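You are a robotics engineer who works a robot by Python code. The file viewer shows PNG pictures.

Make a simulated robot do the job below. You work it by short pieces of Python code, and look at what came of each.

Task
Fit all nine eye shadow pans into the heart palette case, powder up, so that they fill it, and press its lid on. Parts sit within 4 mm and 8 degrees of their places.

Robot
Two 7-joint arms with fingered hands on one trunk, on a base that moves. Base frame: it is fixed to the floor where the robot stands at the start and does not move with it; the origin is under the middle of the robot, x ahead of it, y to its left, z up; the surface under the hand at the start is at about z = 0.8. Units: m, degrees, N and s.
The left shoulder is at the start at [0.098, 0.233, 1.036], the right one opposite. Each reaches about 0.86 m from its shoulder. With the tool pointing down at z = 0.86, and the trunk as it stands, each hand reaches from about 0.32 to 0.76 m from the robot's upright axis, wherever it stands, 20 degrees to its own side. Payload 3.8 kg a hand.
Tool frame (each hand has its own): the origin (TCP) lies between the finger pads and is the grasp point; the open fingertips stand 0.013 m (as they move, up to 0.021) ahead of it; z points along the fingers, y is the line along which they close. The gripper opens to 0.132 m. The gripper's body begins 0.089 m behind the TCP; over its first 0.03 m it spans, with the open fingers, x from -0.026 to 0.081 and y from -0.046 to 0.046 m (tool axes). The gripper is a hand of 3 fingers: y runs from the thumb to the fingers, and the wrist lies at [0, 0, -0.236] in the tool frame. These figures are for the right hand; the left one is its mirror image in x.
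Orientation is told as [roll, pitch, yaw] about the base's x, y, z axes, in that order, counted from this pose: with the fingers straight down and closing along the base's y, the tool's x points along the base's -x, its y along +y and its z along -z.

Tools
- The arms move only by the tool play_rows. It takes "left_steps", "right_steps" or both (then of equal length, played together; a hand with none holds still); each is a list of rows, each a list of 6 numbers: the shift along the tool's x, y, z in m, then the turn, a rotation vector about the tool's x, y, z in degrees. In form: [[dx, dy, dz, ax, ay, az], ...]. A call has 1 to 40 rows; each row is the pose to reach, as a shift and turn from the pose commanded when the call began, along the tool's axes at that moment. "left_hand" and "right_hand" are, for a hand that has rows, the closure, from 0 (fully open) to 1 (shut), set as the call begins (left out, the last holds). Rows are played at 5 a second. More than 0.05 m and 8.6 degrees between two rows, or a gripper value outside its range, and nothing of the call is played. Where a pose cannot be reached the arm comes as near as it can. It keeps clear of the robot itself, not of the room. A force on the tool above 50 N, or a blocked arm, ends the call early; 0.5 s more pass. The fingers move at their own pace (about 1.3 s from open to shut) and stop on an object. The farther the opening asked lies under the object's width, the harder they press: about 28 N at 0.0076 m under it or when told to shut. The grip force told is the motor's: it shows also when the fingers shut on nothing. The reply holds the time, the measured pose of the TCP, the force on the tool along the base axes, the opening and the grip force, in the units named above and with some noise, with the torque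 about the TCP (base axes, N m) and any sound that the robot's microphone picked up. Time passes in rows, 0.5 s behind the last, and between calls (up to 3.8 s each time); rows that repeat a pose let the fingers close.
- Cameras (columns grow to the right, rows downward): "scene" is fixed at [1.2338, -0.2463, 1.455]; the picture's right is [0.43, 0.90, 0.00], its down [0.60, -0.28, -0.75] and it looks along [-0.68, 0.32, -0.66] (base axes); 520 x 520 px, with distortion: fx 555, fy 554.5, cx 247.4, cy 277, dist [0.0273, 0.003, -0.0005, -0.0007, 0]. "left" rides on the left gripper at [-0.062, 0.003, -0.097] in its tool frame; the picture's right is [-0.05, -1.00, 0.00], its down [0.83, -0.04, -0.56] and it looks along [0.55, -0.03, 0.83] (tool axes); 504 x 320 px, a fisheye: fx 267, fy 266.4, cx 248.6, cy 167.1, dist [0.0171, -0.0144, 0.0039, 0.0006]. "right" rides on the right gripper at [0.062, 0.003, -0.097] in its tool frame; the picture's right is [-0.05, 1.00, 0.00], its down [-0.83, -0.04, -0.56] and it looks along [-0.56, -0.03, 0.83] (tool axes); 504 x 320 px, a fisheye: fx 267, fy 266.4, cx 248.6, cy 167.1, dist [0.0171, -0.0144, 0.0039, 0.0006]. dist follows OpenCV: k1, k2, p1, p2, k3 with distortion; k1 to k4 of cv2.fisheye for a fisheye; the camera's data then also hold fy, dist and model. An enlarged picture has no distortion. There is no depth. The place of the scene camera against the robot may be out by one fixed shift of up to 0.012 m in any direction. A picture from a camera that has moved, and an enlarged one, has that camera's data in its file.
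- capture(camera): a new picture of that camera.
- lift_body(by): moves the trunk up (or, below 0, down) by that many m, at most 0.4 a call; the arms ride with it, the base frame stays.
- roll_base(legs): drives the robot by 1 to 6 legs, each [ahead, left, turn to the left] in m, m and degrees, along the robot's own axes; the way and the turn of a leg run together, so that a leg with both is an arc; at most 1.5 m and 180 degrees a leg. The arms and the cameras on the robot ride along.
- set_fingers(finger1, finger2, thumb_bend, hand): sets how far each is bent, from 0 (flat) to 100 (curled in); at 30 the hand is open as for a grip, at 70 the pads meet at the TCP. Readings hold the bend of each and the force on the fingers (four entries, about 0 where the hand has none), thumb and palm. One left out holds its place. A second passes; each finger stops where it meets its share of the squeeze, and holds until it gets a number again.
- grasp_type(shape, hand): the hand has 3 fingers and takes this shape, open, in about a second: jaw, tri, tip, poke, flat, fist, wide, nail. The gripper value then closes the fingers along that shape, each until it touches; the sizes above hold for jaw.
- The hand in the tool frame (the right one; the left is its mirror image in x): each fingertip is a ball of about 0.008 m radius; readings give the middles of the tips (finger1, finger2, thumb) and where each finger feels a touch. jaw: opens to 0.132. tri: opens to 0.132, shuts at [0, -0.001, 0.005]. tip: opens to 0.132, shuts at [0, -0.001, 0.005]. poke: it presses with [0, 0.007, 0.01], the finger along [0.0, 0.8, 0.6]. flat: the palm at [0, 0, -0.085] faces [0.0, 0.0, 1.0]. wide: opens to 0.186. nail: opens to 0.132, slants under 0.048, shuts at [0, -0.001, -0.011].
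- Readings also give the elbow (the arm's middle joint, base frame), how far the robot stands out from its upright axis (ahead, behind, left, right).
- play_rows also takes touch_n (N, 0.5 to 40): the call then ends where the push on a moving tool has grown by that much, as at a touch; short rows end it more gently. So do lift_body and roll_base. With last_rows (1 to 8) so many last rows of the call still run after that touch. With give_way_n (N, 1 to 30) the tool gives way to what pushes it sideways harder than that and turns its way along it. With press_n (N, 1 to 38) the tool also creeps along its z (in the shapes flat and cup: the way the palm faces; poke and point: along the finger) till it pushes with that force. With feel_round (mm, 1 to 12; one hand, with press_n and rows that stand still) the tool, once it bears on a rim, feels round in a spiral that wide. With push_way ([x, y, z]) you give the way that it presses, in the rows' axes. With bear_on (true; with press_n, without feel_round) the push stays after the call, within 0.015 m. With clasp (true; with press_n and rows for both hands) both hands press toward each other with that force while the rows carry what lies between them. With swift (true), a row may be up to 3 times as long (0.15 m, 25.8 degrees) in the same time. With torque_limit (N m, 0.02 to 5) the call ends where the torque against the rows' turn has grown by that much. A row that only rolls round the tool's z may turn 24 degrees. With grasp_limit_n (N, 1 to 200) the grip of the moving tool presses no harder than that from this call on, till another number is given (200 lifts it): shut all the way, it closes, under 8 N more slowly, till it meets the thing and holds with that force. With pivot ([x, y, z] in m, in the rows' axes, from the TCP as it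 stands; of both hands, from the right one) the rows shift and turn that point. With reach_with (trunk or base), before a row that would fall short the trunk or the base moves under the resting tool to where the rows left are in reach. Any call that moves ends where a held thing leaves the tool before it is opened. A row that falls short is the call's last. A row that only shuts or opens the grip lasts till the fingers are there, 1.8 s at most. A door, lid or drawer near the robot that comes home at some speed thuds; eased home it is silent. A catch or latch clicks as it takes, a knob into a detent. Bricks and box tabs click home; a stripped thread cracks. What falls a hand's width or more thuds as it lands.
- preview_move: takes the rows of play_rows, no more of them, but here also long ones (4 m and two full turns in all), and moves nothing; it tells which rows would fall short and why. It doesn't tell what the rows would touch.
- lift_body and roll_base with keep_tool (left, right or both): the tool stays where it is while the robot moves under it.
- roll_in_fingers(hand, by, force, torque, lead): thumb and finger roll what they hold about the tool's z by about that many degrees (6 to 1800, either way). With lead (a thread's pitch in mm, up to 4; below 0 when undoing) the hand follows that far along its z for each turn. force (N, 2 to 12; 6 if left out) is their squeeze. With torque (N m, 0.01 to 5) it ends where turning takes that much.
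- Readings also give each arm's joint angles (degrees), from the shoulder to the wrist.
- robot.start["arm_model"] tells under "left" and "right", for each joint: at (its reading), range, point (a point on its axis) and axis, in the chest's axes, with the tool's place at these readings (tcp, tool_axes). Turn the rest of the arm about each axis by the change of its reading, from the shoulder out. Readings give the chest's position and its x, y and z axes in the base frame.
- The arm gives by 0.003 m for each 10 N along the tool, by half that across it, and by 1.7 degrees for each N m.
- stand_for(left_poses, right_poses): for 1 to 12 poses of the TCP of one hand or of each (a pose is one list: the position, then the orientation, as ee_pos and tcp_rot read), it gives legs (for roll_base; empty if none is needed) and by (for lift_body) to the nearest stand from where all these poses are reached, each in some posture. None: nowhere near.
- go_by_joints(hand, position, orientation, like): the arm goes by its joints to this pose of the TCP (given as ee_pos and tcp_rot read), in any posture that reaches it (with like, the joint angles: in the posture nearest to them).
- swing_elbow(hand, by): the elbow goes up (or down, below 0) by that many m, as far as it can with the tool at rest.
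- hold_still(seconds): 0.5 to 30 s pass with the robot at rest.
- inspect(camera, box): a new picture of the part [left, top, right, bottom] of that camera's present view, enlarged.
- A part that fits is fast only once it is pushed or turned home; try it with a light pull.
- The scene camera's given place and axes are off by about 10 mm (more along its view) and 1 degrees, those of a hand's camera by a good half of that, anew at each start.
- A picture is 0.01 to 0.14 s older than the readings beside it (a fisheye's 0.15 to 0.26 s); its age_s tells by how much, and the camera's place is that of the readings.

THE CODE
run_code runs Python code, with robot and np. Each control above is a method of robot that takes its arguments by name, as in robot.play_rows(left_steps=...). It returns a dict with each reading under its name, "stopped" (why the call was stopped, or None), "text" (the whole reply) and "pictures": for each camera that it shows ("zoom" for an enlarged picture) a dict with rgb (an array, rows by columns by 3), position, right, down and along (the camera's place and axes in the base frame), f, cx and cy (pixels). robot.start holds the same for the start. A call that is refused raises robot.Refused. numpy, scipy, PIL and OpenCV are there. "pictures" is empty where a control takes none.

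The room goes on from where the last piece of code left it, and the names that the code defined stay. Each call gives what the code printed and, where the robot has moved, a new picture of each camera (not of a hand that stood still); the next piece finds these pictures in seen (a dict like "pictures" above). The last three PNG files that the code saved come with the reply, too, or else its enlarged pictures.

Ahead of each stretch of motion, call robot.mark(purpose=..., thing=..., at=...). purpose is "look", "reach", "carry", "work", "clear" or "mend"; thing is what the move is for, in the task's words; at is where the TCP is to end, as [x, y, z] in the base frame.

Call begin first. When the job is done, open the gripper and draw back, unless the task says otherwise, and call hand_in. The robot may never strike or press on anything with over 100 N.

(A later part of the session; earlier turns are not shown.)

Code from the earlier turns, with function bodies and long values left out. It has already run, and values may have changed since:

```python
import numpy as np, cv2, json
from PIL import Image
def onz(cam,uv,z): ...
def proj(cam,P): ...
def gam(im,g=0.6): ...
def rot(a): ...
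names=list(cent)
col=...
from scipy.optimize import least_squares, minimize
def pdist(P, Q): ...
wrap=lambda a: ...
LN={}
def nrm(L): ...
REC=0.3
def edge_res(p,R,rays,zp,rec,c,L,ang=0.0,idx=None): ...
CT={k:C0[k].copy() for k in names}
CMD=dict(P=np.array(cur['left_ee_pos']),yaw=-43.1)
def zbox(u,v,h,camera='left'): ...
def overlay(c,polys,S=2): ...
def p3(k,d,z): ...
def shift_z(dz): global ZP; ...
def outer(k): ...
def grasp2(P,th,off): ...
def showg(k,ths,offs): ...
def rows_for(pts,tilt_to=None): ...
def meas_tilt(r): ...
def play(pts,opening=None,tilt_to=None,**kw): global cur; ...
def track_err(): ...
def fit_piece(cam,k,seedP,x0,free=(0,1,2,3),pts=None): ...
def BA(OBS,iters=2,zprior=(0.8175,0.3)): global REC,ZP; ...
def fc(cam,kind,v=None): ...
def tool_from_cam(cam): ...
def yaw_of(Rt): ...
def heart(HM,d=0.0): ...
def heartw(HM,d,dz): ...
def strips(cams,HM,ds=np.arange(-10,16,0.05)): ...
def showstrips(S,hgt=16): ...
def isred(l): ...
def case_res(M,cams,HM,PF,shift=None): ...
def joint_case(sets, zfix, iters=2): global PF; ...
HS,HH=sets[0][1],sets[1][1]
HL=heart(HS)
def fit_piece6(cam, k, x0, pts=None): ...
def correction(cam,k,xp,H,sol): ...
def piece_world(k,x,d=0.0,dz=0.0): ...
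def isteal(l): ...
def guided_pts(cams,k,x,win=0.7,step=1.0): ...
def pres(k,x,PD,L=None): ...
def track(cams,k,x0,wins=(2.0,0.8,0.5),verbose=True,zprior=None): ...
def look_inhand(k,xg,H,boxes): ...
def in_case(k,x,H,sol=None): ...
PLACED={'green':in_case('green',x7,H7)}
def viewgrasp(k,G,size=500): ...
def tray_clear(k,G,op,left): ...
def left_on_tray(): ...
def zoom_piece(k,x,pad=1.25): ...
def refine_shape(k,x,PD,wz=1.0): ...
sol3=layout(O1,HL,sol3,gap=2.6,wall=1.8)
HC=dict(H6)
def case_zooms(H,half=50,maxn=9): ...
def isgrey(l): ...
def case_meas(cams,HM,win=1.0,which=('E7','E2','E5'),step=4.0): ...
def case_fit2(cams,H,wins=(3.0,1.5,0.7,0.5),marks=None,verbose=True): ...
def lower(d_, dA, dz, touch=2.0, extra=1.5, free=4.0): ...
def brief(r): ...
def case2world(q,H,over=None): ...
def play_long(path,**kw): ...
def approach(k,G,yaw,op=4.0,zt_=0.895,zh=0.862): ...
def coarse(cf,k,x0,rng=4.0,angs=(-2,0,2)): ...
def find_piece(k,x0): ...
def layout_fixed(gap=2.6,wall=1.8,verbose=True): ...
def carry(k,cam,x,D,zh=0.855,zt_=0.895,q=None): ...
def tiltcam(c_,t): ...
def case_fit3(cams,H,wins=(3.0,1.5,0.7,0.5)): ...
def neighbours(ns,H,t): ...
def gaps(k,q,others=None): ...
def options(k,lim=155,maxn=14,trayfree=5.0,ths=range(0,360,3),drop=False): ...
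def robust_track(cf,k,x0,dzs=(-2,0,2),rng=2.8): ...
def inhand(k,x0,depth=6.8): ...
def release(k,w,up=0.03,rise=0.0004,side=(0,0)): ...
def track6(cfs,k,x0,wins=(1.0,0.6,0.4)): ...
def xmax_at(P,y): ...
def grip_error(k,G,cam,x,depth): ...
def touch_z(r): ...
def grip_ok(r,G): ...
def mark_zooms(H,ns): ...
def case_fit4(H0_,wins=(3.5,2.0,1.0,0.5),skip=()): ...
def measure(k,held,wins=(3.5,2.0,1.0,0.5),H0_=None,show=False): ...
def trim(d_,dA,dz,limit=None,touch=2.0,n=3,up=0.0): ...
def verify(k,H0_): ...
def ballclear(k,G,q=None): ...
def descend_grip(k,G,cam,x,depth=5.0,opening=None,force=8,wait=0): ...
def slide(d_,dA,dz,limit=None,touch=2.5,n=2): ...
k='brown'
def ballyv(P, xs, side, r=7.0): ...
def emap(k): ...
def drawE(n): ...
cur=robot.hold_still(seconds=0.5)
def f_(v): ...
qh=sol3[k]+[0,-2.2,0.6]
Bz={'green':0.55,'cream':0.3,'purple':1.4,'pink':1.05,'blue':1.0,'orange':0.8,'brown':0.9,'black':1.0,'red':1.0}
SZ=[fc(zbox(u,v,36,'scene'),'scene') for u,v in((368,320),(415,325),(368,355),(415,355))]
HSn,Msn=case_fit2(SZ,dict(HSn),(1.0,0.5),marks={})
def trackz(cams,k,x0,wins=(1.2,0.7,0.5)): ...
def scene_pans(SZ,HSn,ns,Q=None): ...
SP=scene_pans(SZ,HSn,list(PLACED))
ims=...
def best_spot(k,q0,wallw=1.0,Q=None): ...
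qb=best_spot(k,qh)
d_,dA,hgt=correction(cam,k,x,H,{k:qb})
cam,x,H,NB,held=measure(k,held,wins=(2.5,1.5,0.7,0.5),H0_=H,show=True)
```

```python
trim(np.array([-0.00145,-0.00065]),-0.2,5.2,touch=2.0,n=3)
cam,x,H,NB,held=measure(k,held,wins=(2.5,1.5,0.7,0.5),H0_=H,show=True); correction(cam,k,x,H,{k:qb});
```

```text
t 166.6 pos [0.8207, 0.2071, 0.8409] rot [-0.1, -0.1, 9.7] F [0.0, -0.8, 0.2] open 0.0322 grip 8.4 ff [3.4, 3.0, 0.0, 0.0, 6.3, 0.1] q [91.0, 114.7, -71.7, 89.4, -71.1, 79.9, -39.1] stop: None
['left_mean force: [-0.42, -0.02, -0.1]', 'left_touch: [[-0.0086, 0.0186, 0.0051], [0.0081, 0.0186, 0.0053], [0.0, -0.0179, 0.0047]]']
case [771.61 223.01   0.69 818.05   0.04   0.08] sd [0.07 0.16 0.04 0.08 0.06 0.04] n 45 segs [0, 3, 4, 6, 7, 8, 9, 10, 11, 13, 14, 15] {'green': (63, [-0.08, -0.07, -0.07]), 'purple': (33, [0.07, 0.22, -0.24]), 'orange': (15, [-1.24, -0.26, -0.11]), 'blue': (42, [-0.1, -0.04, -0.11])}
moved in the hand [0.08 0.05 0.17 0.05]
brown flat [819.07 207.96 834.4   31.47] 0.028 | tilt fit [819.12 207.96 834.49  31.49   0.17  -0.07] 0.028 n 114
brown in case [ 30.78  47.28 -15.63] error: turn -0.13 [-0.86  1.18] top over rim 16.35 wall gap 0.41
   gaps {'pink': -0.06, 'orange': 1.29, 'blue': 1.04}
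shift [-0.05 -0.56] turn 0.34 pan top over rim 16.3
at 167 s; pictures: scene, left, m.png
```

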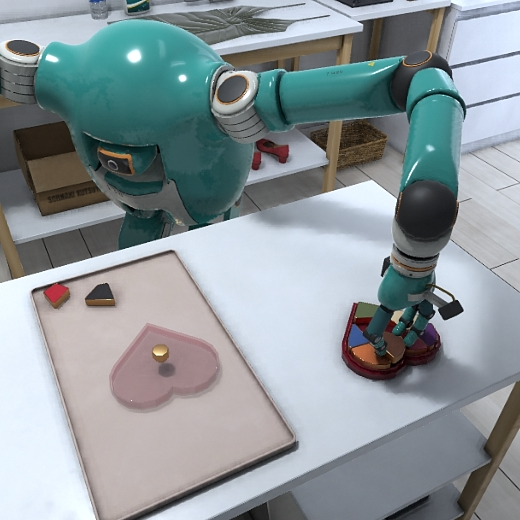

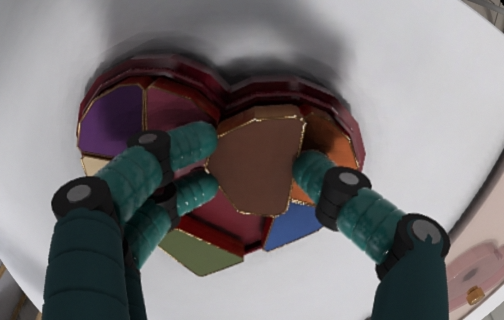

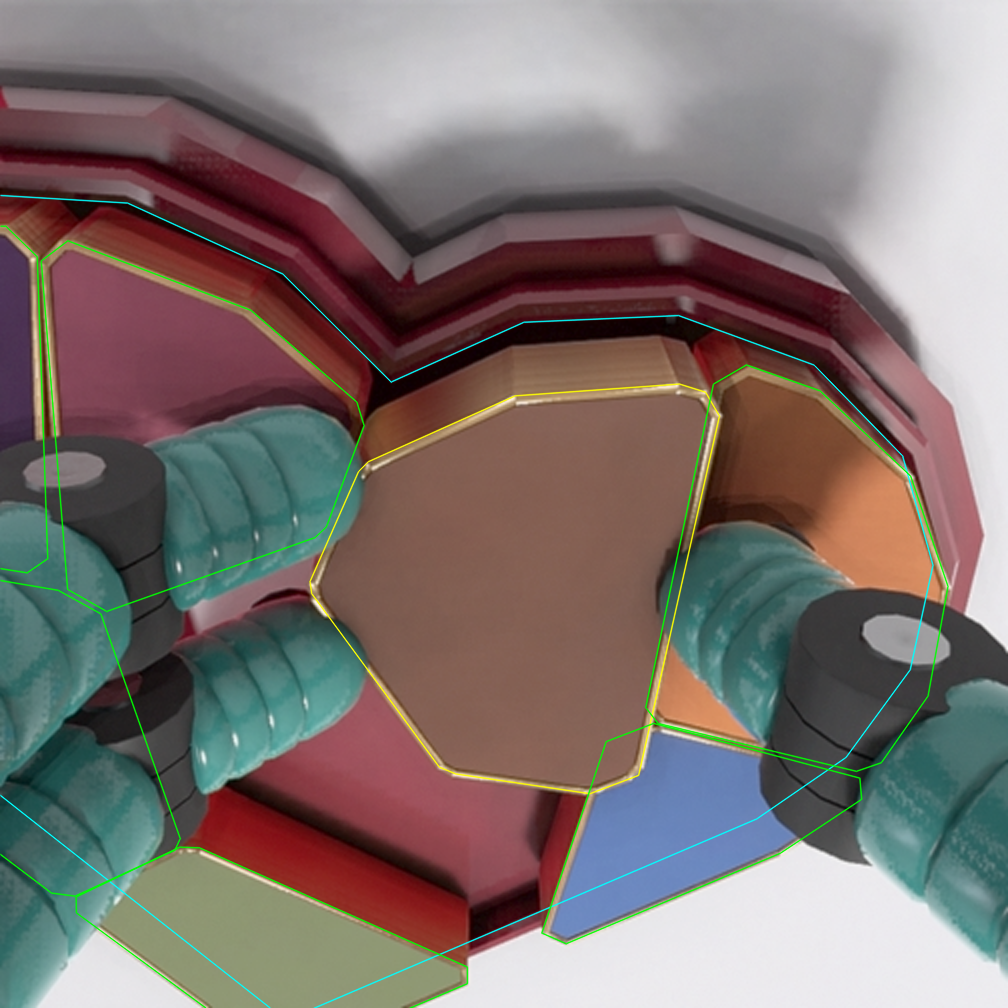

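```python
p=CMD['P']+[-0.00035,-0.00055,-0.0005]
play([np.r_[p,CMD['yaw']+0.25]]*2)
release(k,0.043,up=0.035,rise=0.0002)
sol3[k]=qb
q,NB,Hv,ov=verify(k,dict(H,zr=820.0))
```

```text
t 167.2 pos [0.8199, 0.206, 0.8394] rot [-0.1, -0.1, 9.7] F [0.2, -0.1, -0.5] open 0.0322 grip 8.4 ff [4.5, 2.8, 0.1, 0.1, 6.3, 0.0] q [90.9, 114.7, -71.6, 89.6, -71.2, 79.7, -38.8] stop: None
t 170.0 pos [0.8209, 0.2063, 0.8764] rot [-0.1, -0.1, 9.7] F [1.4, -0.1, 0.0] open 0.0419 grip 0.0 ff [0.0, 0.0, 0.0, 0.0, 0.0, 0.0] q [92.8, 115.1, -67.5, 87.9, -71.3, 86.1, -39.0] stop: None
case [771.86 224.12   0.74 819.01   0.04   0.1 ] sd [0.12 0.17 0.04 0.1  0.05 0.05] n 69 segs [0, 3, 4, 6, 7, 8, 9, 10, 11, 13, 14, 15] {'green': (53, [-0.05, -0.04, -0.06]), 'purple': (52, [-0.08, 0.16, -0.18]), 'cream': (20, [0.46, 0.13, -0.18]), 'pink': (25, [-0.21, 0.21, 0.33]), 'orange': (46, [0.04, 0.03, -0.25]), 'blue': (48, [-0.04, -0.13, -0.22])}
brown flat [819.05 209.37 825.6   31.75] | tilt fit [819.02 209.36 825.51  31.75  -0.01   0.13] inliers 130 of 143
brown in case [ 31.01  47.   -15.36] error: turn -0.11 [-0.22  0.84] top over rim 6.58 wall gap 0.43
   gaps {'pink': 0.15, 'orange': 1.76, 'blue': 1.13}
   corner heights [6.5 6.6 6.6 6.6 6.6 6.4 6.4 6.4 6.4 6.5 6.5 6.5]
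at 170 s; pictures: scene, left, m.png
```

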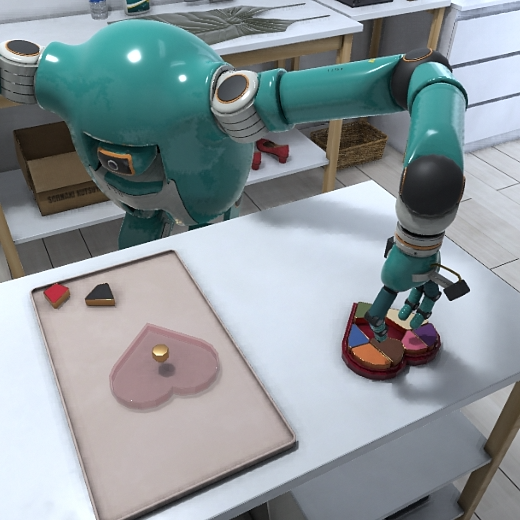

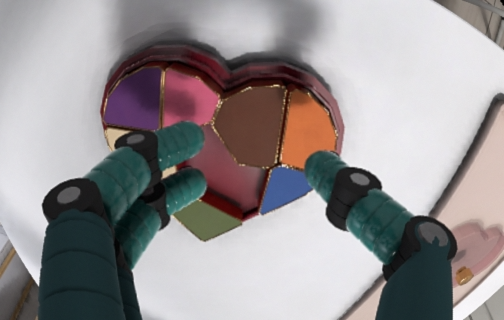

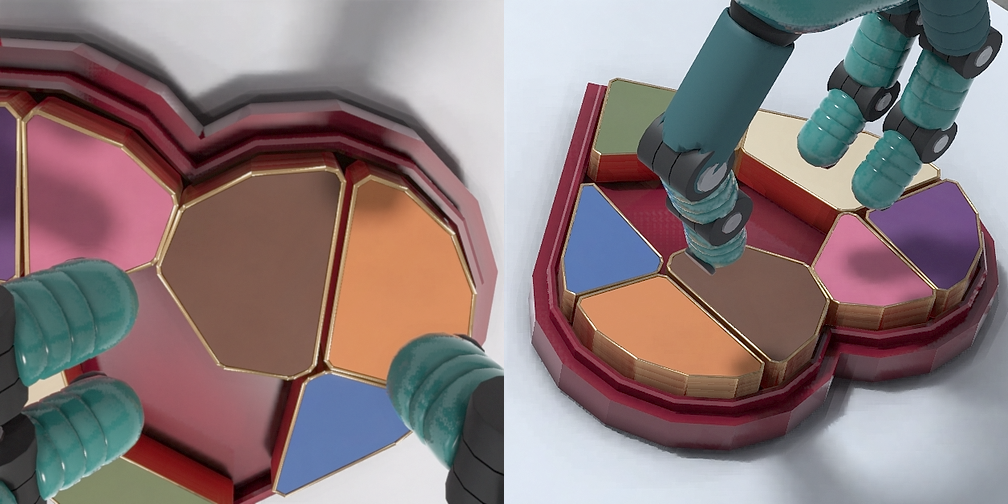

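```python
import inspect as _ins
print(q, NB)
PLACED['brown']=np.array(q)
print({k:np.round(v,2) for k,v in PLACED.items()})
print({k:np.round(v,2) for k,v in sol3.items()})
print(HC, CMD)
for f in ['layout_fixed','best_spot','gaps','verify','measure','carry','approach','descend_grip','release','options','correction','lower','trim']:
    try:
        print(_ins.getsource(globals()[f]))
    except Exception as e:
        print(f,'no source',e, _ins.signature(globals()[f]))
```

```text
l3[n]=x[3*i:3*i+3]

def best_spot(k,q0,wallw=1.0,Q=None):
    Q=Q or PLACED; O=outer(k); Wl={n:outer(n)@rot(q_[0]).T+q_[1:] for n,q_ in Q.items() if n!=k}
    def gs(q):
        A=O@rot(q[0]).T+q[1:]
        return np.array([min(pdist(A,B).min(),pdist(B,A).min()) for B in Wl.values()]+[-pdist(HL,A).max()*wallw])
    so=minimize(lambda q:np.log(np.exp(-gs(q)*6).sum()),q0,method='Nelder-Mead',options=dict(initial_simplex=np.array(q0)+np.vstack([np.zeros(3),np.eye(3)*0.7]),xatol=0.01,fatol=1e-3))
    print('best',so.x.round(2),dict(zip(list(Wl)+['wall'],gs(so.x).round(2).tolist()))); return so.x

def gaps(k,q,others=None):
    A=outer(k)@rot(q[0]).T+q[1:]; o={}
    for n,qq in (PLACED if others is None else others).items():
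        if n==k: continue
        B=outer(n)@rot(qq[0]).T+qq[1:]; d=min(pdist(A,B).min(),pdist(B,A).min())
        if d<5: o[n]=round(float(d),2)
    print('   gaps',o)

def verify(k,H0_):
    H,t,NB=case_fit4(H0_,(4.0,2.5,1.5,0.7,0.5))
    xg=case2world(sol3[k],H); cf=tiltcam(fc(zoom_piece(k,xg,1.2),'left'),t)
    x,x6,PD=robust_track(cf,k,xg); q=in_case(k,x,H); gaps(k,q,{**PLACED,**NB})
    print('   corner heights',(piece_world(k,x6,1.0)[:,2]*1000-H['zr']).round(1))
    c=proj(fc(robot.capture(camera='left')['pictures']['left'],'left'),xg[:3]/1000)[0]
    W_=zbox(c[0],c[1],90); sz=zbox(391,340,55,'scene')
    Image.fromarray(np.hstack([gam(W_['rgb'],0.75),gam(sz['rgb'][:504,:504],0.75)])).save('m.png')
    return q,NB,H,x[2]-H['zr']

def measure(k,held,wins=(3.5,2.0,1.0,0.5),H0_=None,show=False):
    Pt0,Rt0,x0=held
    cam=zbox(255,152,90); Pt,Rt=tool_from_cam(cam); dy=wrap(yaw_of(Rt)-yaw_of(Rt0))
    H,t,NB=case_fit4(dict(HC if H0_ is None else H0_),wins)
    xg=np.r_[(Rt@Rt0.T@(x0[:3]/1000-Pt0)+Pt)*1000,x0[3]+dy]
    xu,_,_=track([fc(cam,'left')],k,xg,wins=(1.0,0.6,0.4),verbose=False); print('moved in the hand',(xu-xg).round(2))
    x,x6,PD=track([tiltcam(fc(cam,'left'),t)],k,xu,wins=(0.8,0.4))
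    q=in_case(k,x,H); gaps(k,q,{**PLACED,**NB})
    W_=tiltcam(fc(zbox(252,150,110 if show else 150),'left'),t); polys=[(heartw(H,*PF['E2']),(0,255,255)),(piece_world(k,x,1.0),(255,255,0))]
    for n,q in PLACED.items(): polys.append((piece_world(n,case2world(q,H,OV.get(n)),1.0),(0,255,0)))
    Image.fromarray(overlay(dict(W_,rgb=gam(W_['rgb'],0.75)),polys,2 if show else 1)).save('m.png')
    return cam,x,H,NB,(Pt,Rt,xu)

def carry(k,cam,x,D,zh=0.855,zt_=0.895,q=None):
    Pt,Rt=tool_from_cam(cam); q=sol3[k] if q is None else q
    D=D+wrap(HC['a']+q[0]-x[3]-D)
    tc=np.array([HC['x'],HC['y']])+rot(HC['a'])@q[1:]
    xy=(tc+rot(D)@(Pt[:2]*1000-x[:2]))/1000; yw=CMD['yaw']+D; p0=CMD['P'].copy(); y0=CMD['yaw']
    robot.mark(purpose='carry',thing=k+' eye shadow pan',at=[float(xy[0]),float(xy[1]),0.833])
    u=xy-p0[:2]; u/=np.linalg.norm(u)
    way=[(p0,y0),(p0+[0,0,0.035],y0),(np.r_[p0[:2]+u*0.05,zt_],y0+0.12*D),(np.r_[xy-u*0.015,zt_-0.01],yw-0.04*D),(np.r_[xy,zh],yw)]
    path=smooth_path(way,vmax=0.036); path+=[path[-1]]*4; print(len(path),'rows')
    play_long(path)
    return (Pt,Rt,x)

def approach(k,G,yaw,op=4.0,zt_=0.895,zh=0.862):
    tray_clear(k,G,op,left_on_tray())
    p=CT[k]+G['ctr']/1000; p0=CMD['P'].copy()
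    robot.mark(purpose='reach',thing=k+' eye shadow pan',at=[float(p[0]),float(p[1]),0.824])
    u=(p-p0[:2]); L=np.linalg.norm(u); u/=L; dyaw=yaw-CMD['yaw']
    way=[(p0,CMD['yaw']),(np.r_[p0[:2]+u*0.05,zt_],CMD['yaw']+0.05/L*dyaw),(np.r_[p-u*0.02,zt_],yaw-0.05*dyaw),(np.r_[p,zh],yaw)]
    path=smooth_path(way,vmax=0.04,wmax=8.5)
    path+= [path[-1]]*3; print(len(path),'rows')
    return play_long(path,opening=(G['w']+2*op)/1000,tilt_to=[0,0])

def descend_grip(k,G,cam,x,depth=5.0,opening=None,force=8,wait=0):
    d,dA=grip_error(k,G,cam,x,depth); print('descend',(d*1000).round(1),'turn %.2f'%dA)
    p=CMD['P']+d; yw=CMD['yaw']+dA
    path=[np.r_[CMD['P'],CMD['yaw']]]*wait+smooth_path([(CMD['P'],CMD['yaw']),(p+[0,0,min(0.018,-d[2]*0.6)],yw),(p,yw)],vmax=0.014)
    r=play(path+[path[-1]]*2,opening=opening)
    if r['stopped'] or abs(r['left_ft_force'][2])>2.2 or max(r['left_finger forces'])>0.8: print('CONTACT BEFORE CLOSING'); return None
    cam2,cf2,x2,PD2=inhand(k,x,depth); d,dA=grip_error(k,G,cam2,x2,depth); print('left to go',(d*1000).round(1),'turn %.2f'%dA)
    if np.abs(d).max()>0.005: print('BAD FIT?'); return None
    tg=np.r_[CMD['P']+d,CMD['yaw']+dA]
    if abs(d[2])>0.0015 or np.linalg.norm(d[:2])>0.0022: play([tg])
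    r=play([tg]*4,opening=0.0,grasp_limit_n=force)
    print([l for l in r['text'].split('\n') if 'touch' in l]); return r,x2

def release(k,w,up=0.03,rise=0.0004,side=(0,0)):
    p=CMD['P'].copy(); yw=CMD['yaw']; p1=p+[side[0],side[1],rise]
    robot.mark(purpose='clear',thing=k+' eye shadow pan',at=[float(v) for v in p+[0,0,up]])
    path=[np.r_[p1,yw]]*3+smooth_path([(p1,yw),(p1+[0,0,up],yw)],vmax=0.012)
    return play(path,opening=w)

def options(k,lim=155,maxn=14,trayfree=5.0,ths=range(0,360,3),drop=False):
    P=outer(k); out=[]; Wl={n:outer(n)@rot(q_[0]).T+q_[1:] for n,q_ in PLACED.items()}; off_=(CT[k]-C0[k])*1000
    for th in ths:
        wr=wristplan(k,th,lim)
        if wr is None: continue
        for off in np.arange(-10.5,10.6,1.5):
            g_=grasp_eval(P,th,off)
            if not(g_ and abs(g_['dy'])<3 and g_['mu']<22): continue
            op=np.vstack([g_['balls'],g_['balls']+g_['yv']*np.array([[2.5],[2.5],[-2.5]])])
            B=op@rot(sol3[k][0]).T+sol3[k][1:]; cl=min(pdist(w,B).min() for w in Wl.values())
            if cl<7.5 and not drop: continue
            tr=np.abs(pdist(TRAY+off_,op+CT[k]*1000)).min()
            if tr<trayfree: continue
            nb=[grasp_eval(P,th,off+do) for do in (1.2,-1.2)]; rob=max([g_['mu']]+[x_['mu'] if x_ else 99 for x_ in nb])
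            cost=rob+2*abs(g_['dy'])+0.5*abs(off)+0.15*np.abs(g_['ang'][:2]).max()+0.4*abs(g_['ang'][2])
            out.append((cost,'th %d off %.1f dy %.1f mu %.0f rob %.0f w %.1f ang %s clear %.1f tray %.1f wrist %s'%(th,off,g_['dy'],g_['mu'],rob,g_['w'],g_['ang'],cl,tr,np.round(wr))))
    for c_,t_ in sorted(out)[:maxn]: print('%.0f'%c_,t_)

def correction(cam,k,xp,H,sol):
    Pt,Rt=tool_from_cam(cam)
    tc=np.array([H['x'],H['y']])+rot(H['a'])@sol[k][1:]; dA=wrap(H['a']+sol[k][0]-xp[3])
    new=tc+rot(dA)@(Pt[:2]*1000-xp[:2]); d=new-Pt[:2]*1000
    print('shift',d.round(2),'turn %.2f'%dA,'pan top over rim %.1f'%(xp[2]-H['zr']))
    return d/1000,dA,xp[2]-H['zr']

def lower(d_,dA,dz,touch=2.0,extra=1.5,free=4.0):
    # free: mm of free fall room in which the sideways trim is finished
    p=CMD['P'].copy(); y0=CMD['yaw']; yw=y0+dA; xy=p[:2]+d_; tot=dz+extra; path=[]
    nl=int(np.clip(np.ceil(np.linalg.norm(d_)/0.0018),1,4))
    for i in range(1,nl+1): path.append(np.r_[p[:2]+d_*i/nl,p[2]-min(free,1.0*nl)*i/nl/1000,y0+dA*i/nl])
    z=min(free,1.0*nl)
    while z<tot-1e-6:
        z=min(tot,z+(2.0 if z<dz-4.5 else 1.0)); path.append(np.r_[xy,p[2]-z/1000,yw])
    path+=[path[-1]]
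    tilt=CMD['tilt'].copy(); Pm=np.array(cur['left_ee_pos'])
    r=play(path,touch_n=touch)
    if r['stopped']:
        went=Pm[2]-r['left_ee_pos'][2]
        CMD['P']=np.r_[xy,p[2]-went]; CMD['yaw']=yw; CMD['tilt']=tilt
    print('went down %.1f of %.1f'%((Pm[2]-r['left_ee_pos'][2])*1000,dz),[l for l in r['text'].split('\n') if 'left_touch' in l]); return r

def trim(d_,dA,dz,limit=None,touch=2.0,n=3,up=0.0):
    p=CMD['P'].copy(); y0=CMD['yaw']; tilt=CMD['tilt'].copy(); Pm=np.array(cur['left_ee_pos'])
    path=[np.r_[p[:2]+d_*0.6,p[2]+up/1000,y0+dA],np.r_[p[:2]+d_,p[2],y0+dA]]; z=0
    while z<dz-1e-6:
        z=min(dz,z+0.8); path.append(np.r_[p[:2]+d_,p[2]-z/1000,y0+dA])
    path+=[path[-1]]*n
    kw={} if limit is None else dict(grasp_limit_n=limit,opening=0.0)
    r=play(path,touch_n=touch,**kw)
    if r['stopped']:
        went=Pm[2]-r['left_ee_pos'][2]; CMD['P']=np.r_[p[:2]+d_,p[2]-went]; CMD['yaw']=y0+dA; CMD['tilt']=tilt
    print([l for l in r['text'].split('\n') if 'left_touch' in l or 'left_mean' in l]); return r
at 170 s; pictures: none, as the robot has not moved
```

```python
for n in NB: PLACED[n]=0.5*(PLACED[n]+NB[n])
layout_fixed(wall=1.8); print({k:np.round(sol3[k],2) for k in ('black','red')})
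b=best_spot('black',sol3['black'],Q={**PLACED,'red':sol3['red']})
r_=best_spot('red',sol3['red'],Q={**PLACED,'black':sol3['black']})
showg('black',[216,219,222,225,228],[-6,-4.5,-3,-1.5])
G=grasp2(outer('black'),222,-3.5); print(G, ballclear('black',G))
G2=grasp2(outer('red'),42,3); print(G2, ballclear('red',G2))
S=5.5; size=900
im=np.full((size,size,3),255,np.uint8)
f=lambda P:np.round(np.c_[size/2-P[:,1]*S,size/2-(P[:,0]-8)*S]*16).astype(np.int32)
cv2.polylines(im,[f(HL)],True,(0,0,0),1,cv2.LINE_AA,4)
for n,q_ in list(PLACED.items())+[('black',sol3['black']),('red',sol3['red'])]: cv2.fillPoly(im,[f(outer(n)@rot(q_[0]).T+q_[1:])],col[n],cv2.LINE_AA,4)
for k_,G_,c_ in (('black',G,(0,120,120)),('red',G2,(200,200,0))):
    for b_ in G_['balls']: cv2.circle(im,tuple(int(v) for v in f(np.array([b_@rot(sol3[k_][0]).T+sol3[k_][1:]]))[0]),int(8*S*16),c_,2,cv2.LINE_AA,4)
Image.fromarray(im).save('lay.png')
Image.fromarray(robot.capture(camera='scene')['pictures']['scene']['rgb']).save('sc.png')
Image.fromarray(robot.capture(camera='left')['pictures']['left']['rgb']).save('l.png')
```

```text
{'black-red': 0.5, 'black-brown': 0.43, 'black-blue': 1.02, 'black-green': 0.76, 'brown-red': 0.01, 'cream-red': -0.2, 'green-red': 1.36, 'pink-red': 1.36} {'red': 20.97, 'black': -1.29}
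{'black': array([181.74,  -7.87, -19.02]), 'red': array([183.53,  13.98,   7.11])}
best [182.81  -7.66 -17.67] {'green': 0.17, 'purple': 46.48, 'cream': 6.09, 'pink': 32.09, 'orange': 11.98, 'blue': 2.16, 'brown': 0.11, 'red': -0.21, 'wall': -0.23}
best [182.46  13.32   6.95] {'green': 0.81, 'purple': 10.96, 'cream': 0.08, 'pink': 1.82, 'orange': 26.96, 'blue': 22.4, 'brown': 0.09, 'black': 0.24, 'wall': 21.6}
216 -6.0: dy 2.7 w 45.6 [ -6  -6 -13] | -4.5: dy 2.7 w 46.0 [-6 -6 -6] | -3.0: dy 2.7 w 46.3 [-6 -6 -6] | -1.5: dy 2.7 w 46.6 [-6 -6 -6]
219 -6.0: dy 1.4 w 45.8 [-3 -3 -9] | -4.5: dy 1.4 w 46.1 [-3 -3 -9] | -3.0: dy 1.4 w 46.5 [-3 -3 -9] | -1.5: dy 1.4 w 46.7 [-3 -3 -3]
222 -6.0: dy 0.1 w 46.1 [  0   0 -12] | -4.5: dy 0.1 w 46.4 [  0   0 -12] | -3.0: dy 0.1 w 46.7 [ 0  0 -4] | -1.5: dy 0.1 w 46.7 [0 0 7]
225 -6.0: dy -1.1 w 46.6 [  3   3 -15] | -4.5: dy -1.1 w 46.8 [ 3  3 -5] | -3.0: dy -1.1 w 46.7 [3 3 6] | -1.5: dy -1.1 w 46.4 [ 3  3 17]
228 -6.0: dy -2.4 w 47.1 [ 6  3 -6] | -4.5: dy -2.4 w 47.0 [6 6 5] | -3.0: dy -2.4 w 46.6 [ 6  6 15] | -1.5: dy -2.4 w 45.8 [ 6  6 27]
{'th': 222, 'off': -3.5, 'dy': np.float64(0.1417958331058884), 'ang': array([-0., -0., -7.]), 'w': np.float64(46.638389764080905), 'ctr': array([ 3.92342784, -1.17704426]), 'yv': array([-0.74314483, -0.66913061]), 'balls': array([[-27.29969835, -13.41200715],
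       [-10.73371059, -31.59848992],
       [ 26.99738627,  20.00253105]])} {'green': [34.4, 11.6, 11.3], 'cream': [31.2, 9.3, 61.4], 'blue': [29.3, 47.2, 12.5], 'brown': [6.9, 31.4, 52.3]}
{'th': 42, 'off': 3, 'dy': np.float64(-0.16827849130119787), 'ang': array([ 0.,  0., -9.]), 'w': np.float64(36.20107406302234), 'ctr': array([-2.66381046, -6.4354039 ]), 'yv': array([0.74314483, 0.66913061]), 'balls': array([[ 24.56588209,   2.20385519],
       [  8.23032446,  20.59781818],
       [-21.85955031, -24.12301551]])} {'green': [5.7, 28.6, 45.5], 'purple': [53.0, 54.9, 4.9], 'cream': [13.6, 34.7, 3.7], 'pink': [44.8, 39.7, -2.7], 'brown': [34.0, 11.0, 27.8]}
at 170 s; pictures: lay.png, sc.png, l.png
```

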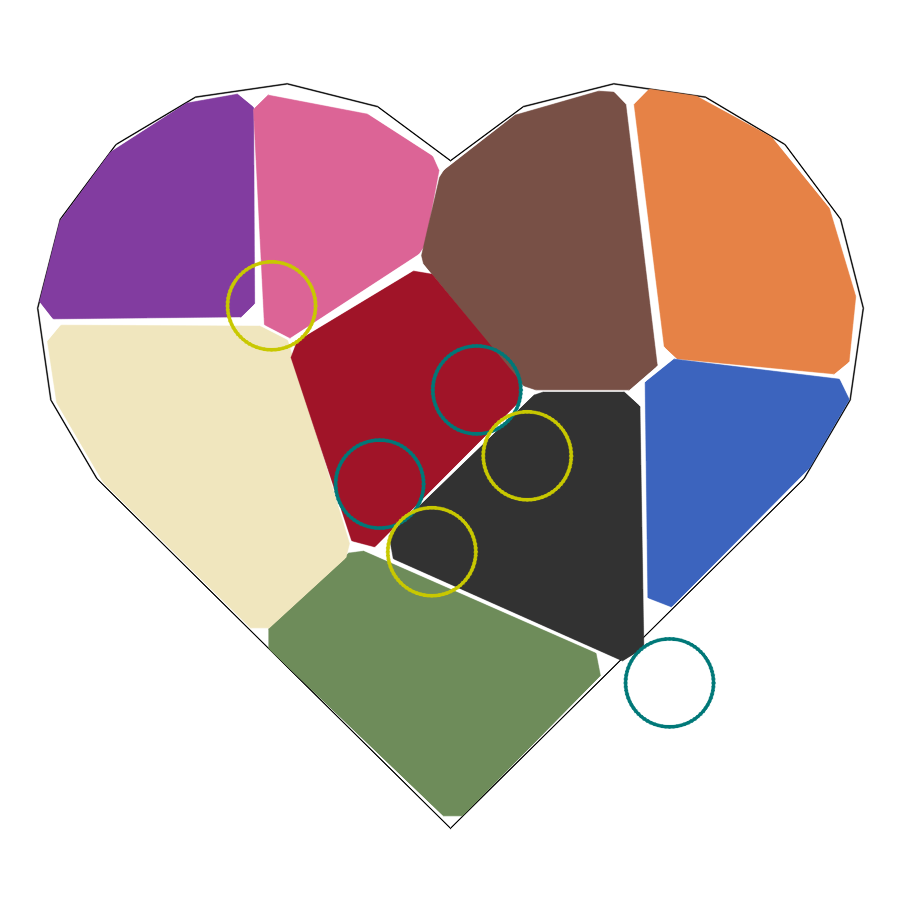

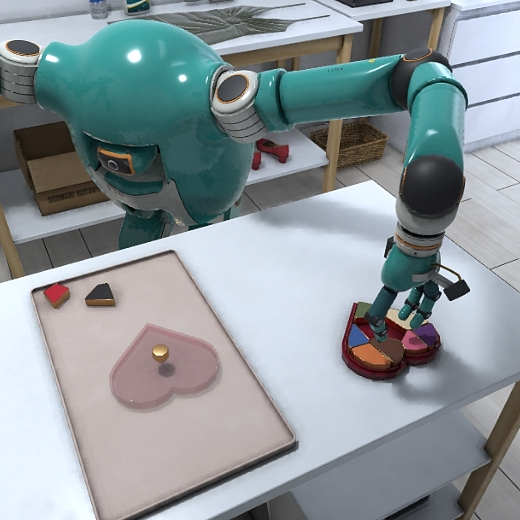

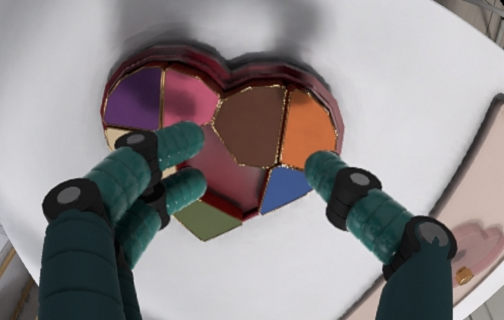

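```python
print(cur['left_joint angles'], cur["left joints allow a turn about the tool's z of"])
G=grasp2(outer('black'),222,-3.0)
p=CT['black']+G['ctr']/1000
tray_clear('black',G,4,left_on_tray())
way=[np.r_[0.70,0.07,0.895,50],np.r_[0.6,-0.05,0.895,95],np.r_[p,0.862,132],np.r_[p,0.822,132]]
rows,_=rows_for(way,[0,0])
pv=robot.preview_move(left_steps=rows); print(pv['text'])
```

```text
[92.8, 115.1, -67.5, 87.9, -71.3, 86.1, -39.0] [130.0, -210.0]
clearance: rim 34.9 lid 69.4 {'red': 26.5}
every row is in reach
left fingertips at the last pose, as now bent (base frame): [[0.476, -0.171, 0.817], [0.492, -0.188, 0.817], [0.528, -0.14, 0.818]]
at 170 s; pictures: scene
```

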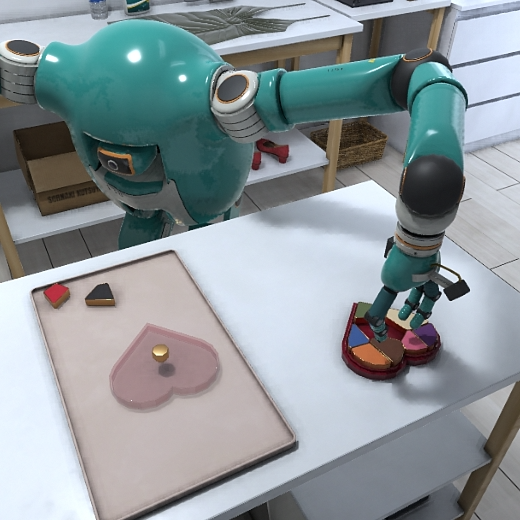

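```python
k='black'; G=grasp2(outer(k),222,-3.0)
r=approach(k,G,132.0,op=4.0)
cam,cf,x,PD=find_piece(k,np.r_[CT[k]*1000,817,0])
Ln=refine_shape(k,x,PD)
Image.fromarray(overlay(dict(cf,rgb=gam(cf['rgb'],0.7)),[(piece_world(k,x,1.0),(255,255,0))],2)).save('m.png')
```

```text
clearance: rim 34.9 lid 69.4 {'red': 26.5}
21 rows
t 174.3 pos [0.5061, -0.1584, 0.8599] rot [0.1, -0.4, 131.9] F [-0.3, -0.1, 0.2] open 0.0536 grip 0.0 ff [0.0, 0.0, 0.1, 0.0, 0.0, 0.0] q [115.2, 59.4, -65.3, 114.5, -81.4, 96.3, 167.1] stop: None
black flat [ 502.62 -158.77  817.46   -0.29] 0.024 | tilt fit [ 502.62 -158.75  817.53   -0.32    0.      0.26] 0.022 n 144
shape change [ 0.06  0.05  0.    0.05  0.04 -0.    0.02  0.06] med 0.016
at 174 s; pictures: scene, left, m.png
```

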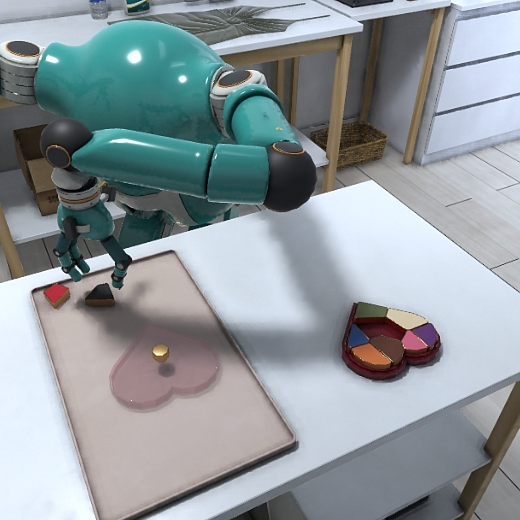

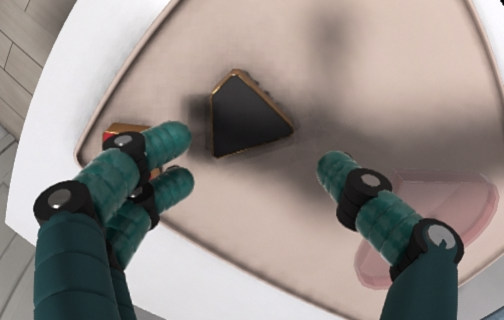

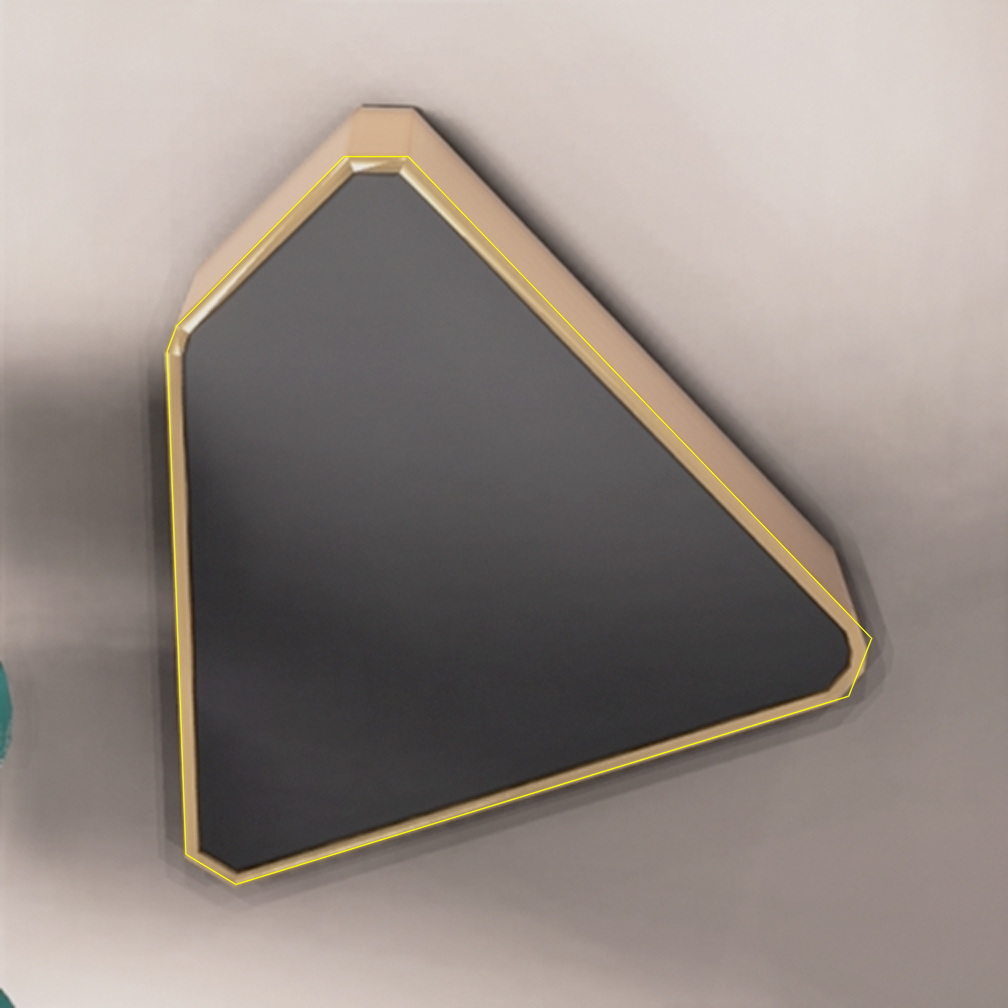

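```python
print(LN['black'].round(2)); print(outer('black').round(2))
LIDPICS=[dict(seen['left'])]
zl=zbox(425,225,80); LIDPICS.append(zl)
tipw=piece_world(k,x,1.0); c=proj(fc(seen['left'],'left'),tipw)
print(c.round(1))
zt=zbox(290,128,30); cz=fc(zt,'left')
Image.fromarray(overlay(dict(cz,rgb=gam(cz['rgb'],0.7)),[(piece_world(k,x,1.0),(255,255,0)),(piece_world(k,x,0.0),(0,255,0))],2)).save('m.png')
Image.fromarray(zl['rgb']).save('lid.png')
```

```text
[[-91.78  25.5    1.  ]
 [-69.26  24.33   0.  ]
 [-47.67  20.21   1.  ]
 [  8.37  28.57   0.  ]
 [ 64.31  14.4    1.  ]
 [119.89  24.4    0.  ]
 [179.18  14.74   1.  ]
 [224.92  26.89   0.  ]]
[[-26.09  13.37]
 [-26.55  -1.4 ]
 [-25.93  -3.03]
 [ -1.29 -30.08]
 [  2.92 -29.46]
 [ 22.65  11.57]
 [ 20.42  15.45]
 [-23.38  16.08]]
[[231.8  74. ]
 [211.7  93.1]
 [210.6  95.9]
 [212.  155.3]
 [218.  159. ]
 [292.3 136.3]
 [294.9 129.5]
 [239.3  73.9]]
at 174 s; pictures: m.png, lid.png
```

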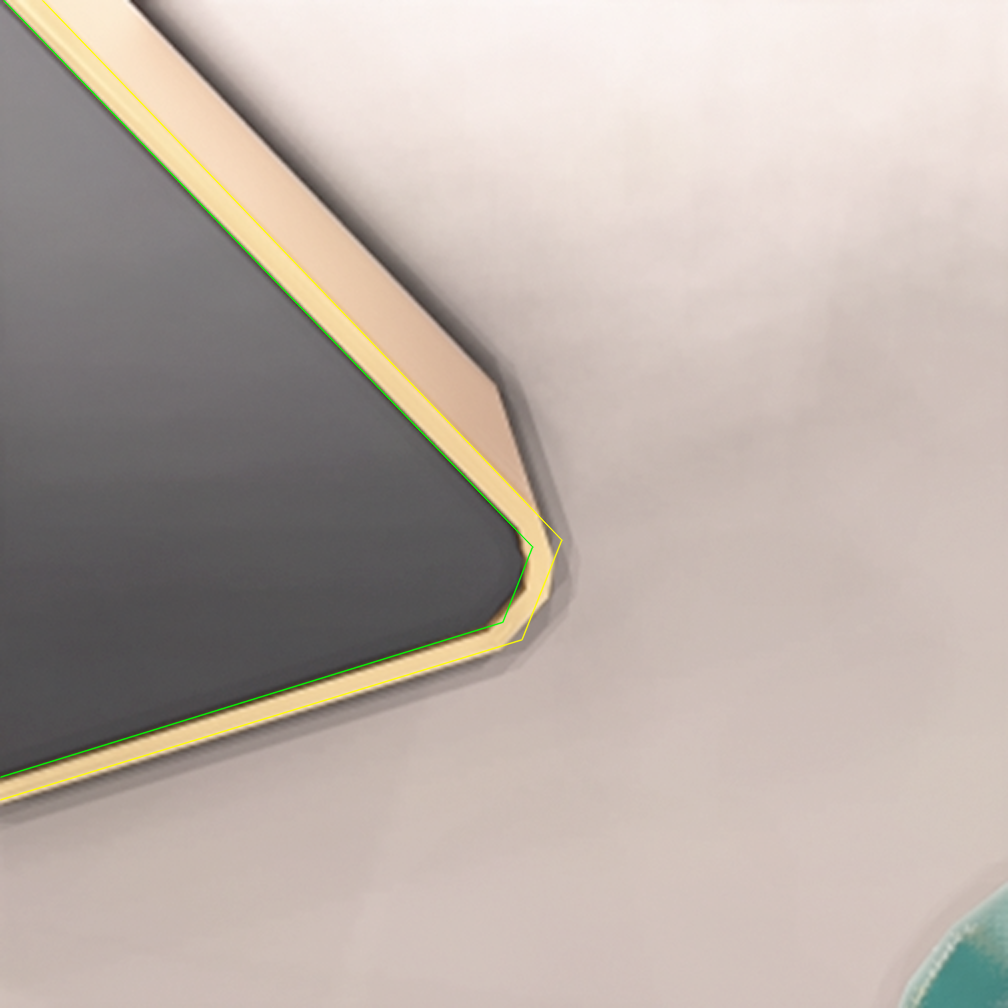

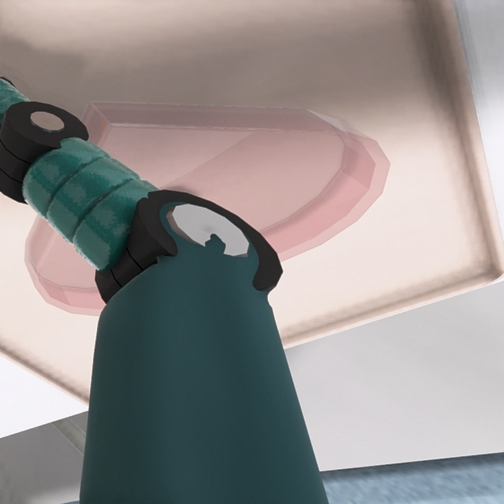

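```python
px=np.array([[518,531],[526,588],[490,626]])/2.0
Wp=np.array([onz(cz,p_,x[2]/1000) for p_ in px]).reshape(3,-1)[:,:2]*1000
Lp=(Wp-x[:2])@rot(x[3]); print(Lp.round(2))
def line_from(a,b):
    d=b-a; n=np.array([d[1],-d[0]]); n/=np.linalg.norm(n)
    if n@a<0: n=-n
    return [np.degrees(np.arctan2(n[1],n[0])),n@a,0]
l1=line_from(Lp[0],Lp[1]); l2=line_from(Lp[1],Lp[2]); print(l1,l2)
print(nrm(LN['black']).round(2))
```

```text
[[18.97 14.5 ]
 [21.08 13.14]
 [21.35 11.06]]
[np.float64(57.20989156082534), np.float64(22.457971837556126), 0] [np.float64(7.370770889546176), np.float64(22.58920223764077), 0]
[[-1.    0.03]
 [-0.94 -0.35]
 [-0.74 -0.67]
 [ 0.15 -0.99]
 [ 0.9  -0.43]
 [ 0.87  0.5 ]
 [ 0.01  1.  ]
 [-0.71  0.71]]
at 174 s; pictures: none, as the robot has not moved
```

```python
L=Ln.copy()
LN['black']=np.vstack([L[:5],[97.4,22.6,0],[147.2,22.46,0],L[6:]])
print(outer('black').round(2))
showg('black',[221,222,223],[-5,-4,-3,-2.5,-2,-1,0,1])
x,x6,PD=track([cf],k,x,wins=(0.6,0.4))
layout_fixed(wall=1.8); print({k_:np.round(sol3[k_],2) for k_ in ('black','red')})
b=best_spot('black',sol3['black'],Q={**PLACED,'red':sol3['red']})
```

```text
[[-25.98  13.58]
 [-26.61  -1.26]
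 [-25.93  -3.04]
 [ -1.26 -30.13]
 [  2.89 -29.5 ]
 [ 22.37  10.99]
 [ 22.02  13.72]
 [ 19.28  15.48]
 [-23.49  16.06]]
221 -5.0: dy 0.6 w 46.7 [-1 -1 -4] | -4.0: dy 0.6 w 46.7 [-1 -1  3] | -3.0: dy 0.6 w 46.6 [-1 -1 10] | -2.5: dy 0.6 w 46.5 [-1 -1 14] | -2.0: dy 0.6 w 46.4 [-1 -1 16] | -1.0: dy 0.6 w 46.2 [-1 -1 16] | 0.0: dy 0.6 w 45.9 [-1 -1 16] | 1.0: dy 0.6 w 45.6 [-1 -1 16]
222 -5.0: dy 0.1 w 46.7 [ 0  0 -1] | -4.0: dy 0.1 w 46.7 [0 0 6] | -3.0: dy 0.1 w 46.5 [ 0  0 13] | -2.5: dy 0.1 w 46.4 [ 0  0 15] | -2.0: dy 0.1 w 46.3 [ 0  0 15] | -1.0: dy 0.1 w 46.0 [ 0  0 15] | 0.0: dy 0.1 w 45.7 [ 0  0 15] | 1.0: dy 0.1 w 45.4 [ 0  0 20]
223 -5.0: dy -0.3 w 46.7 [1 1 2] | -4.0: dy -0.3 w 46.6 [1 1 9] | -3.0: dy -0.3 w 46.4 [ 1  1 14] | -2.5: dy -0.3 w 46.3 [ 1  1 14] | -2.0: dy -0.3 w 46.1 [ 1  1 14] | -1.0: dy -0.3 w 45.9 [ 1  1 14] | 0.0: dy -0.3 w 45.6 [ 1  1 15] | 1.0: dy -0.3 w 45.2 [ 1  1 23]
black flat [ 502.62 -158.77  817.46   -0.29] 0.016 | tilt fit [ 502.62 -158.77  817.46   -0.29    0.      0.  ] 0.017 n 142
{'black-red': 0.5, 'black-brown': 0.36, 'black-blue': 1.04, 'black-green': 0.77, 'brown-red': 0.01, 'cream-red': -0.21, 'green-red': 1.38, 'pink-red': 1.33} {'red': 20.94, 'black': -1.24}
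{'black': array([181.76,  -7.86, -18.98]), 'red': array([183.52,  14.01,   7.13])}
best [182.8   -7.61 -17.67] {'green': 0.23, 'purple': 46.44, 'cream': 6.05, 'pink': 32.05, 'orange': 11.88, 'blue': 2.14, 'brown': 0.14, 'red': -0.22, 'wall': -0.23}
at 174 s; pictures: none, as the robot has not moved
```

```python
G=grasp2(outer(k),222,-4.3)
res=descend_grip(k,G,cam,x,depth=5.8)
if res:
    r,x2=res
    print('grip ok',grip_ok(r,G), r['left_touch'])
    cam,cf,x,PD=inhand(k,x2,5.8)
    d,dA=grip_error(k,G,cam,x,5.8); print('in-hand error',(d*1000).round(2),dA)
    Image.fromarray(overlay(dict(cf,rgb=gam(cf['rgb'],0.7)),[(piece_world(k,x,1.0),(255,255,0))],2)).save('m.png')
```

```text
descend [  1.7  -2.5 -40.3] turn 0.03
t 176.0 pos [0.5078, -0.163, 0.8226] rot [0.1, -0.3, 131.9] F [-0.1, -0.4, 0.6] open 0.0536 grip 0.0 ff [0.0, 0.1, 0.1, 0.0, 0.1, 0.0] q [112.3, 58.6, -68.7, 114.7, -85.8, 92.4, 166.7] stop: None
black flat [ 502.65 -160.05  816.4    -0.05] | tilt fit [ 502.67 -160.08  816.32   -0.08   -0.19   -0.02] inliers 141 of 142
pan top below TCP 7.1
left to go [ 0.3  1.2 -1.3] turn 0.20
t 177.3 pos [0.5069, -0.1611, 0.8209] rot [0.1, -0.2, 132.4] F [-0.5, 0.5, -0.1] open 0.0429 grip 7.5 ff [3.6, 3.2, 0.0, 0.0, 6.6, 0.1] q [112.1, 58.8, -68.7, 114.9, -86.0, 92.3, 167.2] stop: None
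['left_touch: [[-0.0118, 0.0231, 0.0057], [0.0115, 0.023, 0.0048], [-0.0014, -0.0231, 0.0041]]']
grip ok True [[-0.0118, 0.0231, 0.0057], [0.0115, 0.023, 0.0048], [-0.0014, -0.0231, 0.0041]]
black flat [ 503.39 -158.02  816.14    1.03] | tilt fit [ 503.45 -158.1   815.93    0.93   -0.46   -0.09] inliers 123 of 126
pan top below TCP 5.5
in-hand error [-0.07  0.75  0.3 ] 0.7814126595711741
at 177 s; pictures: scene, left, m.png
```

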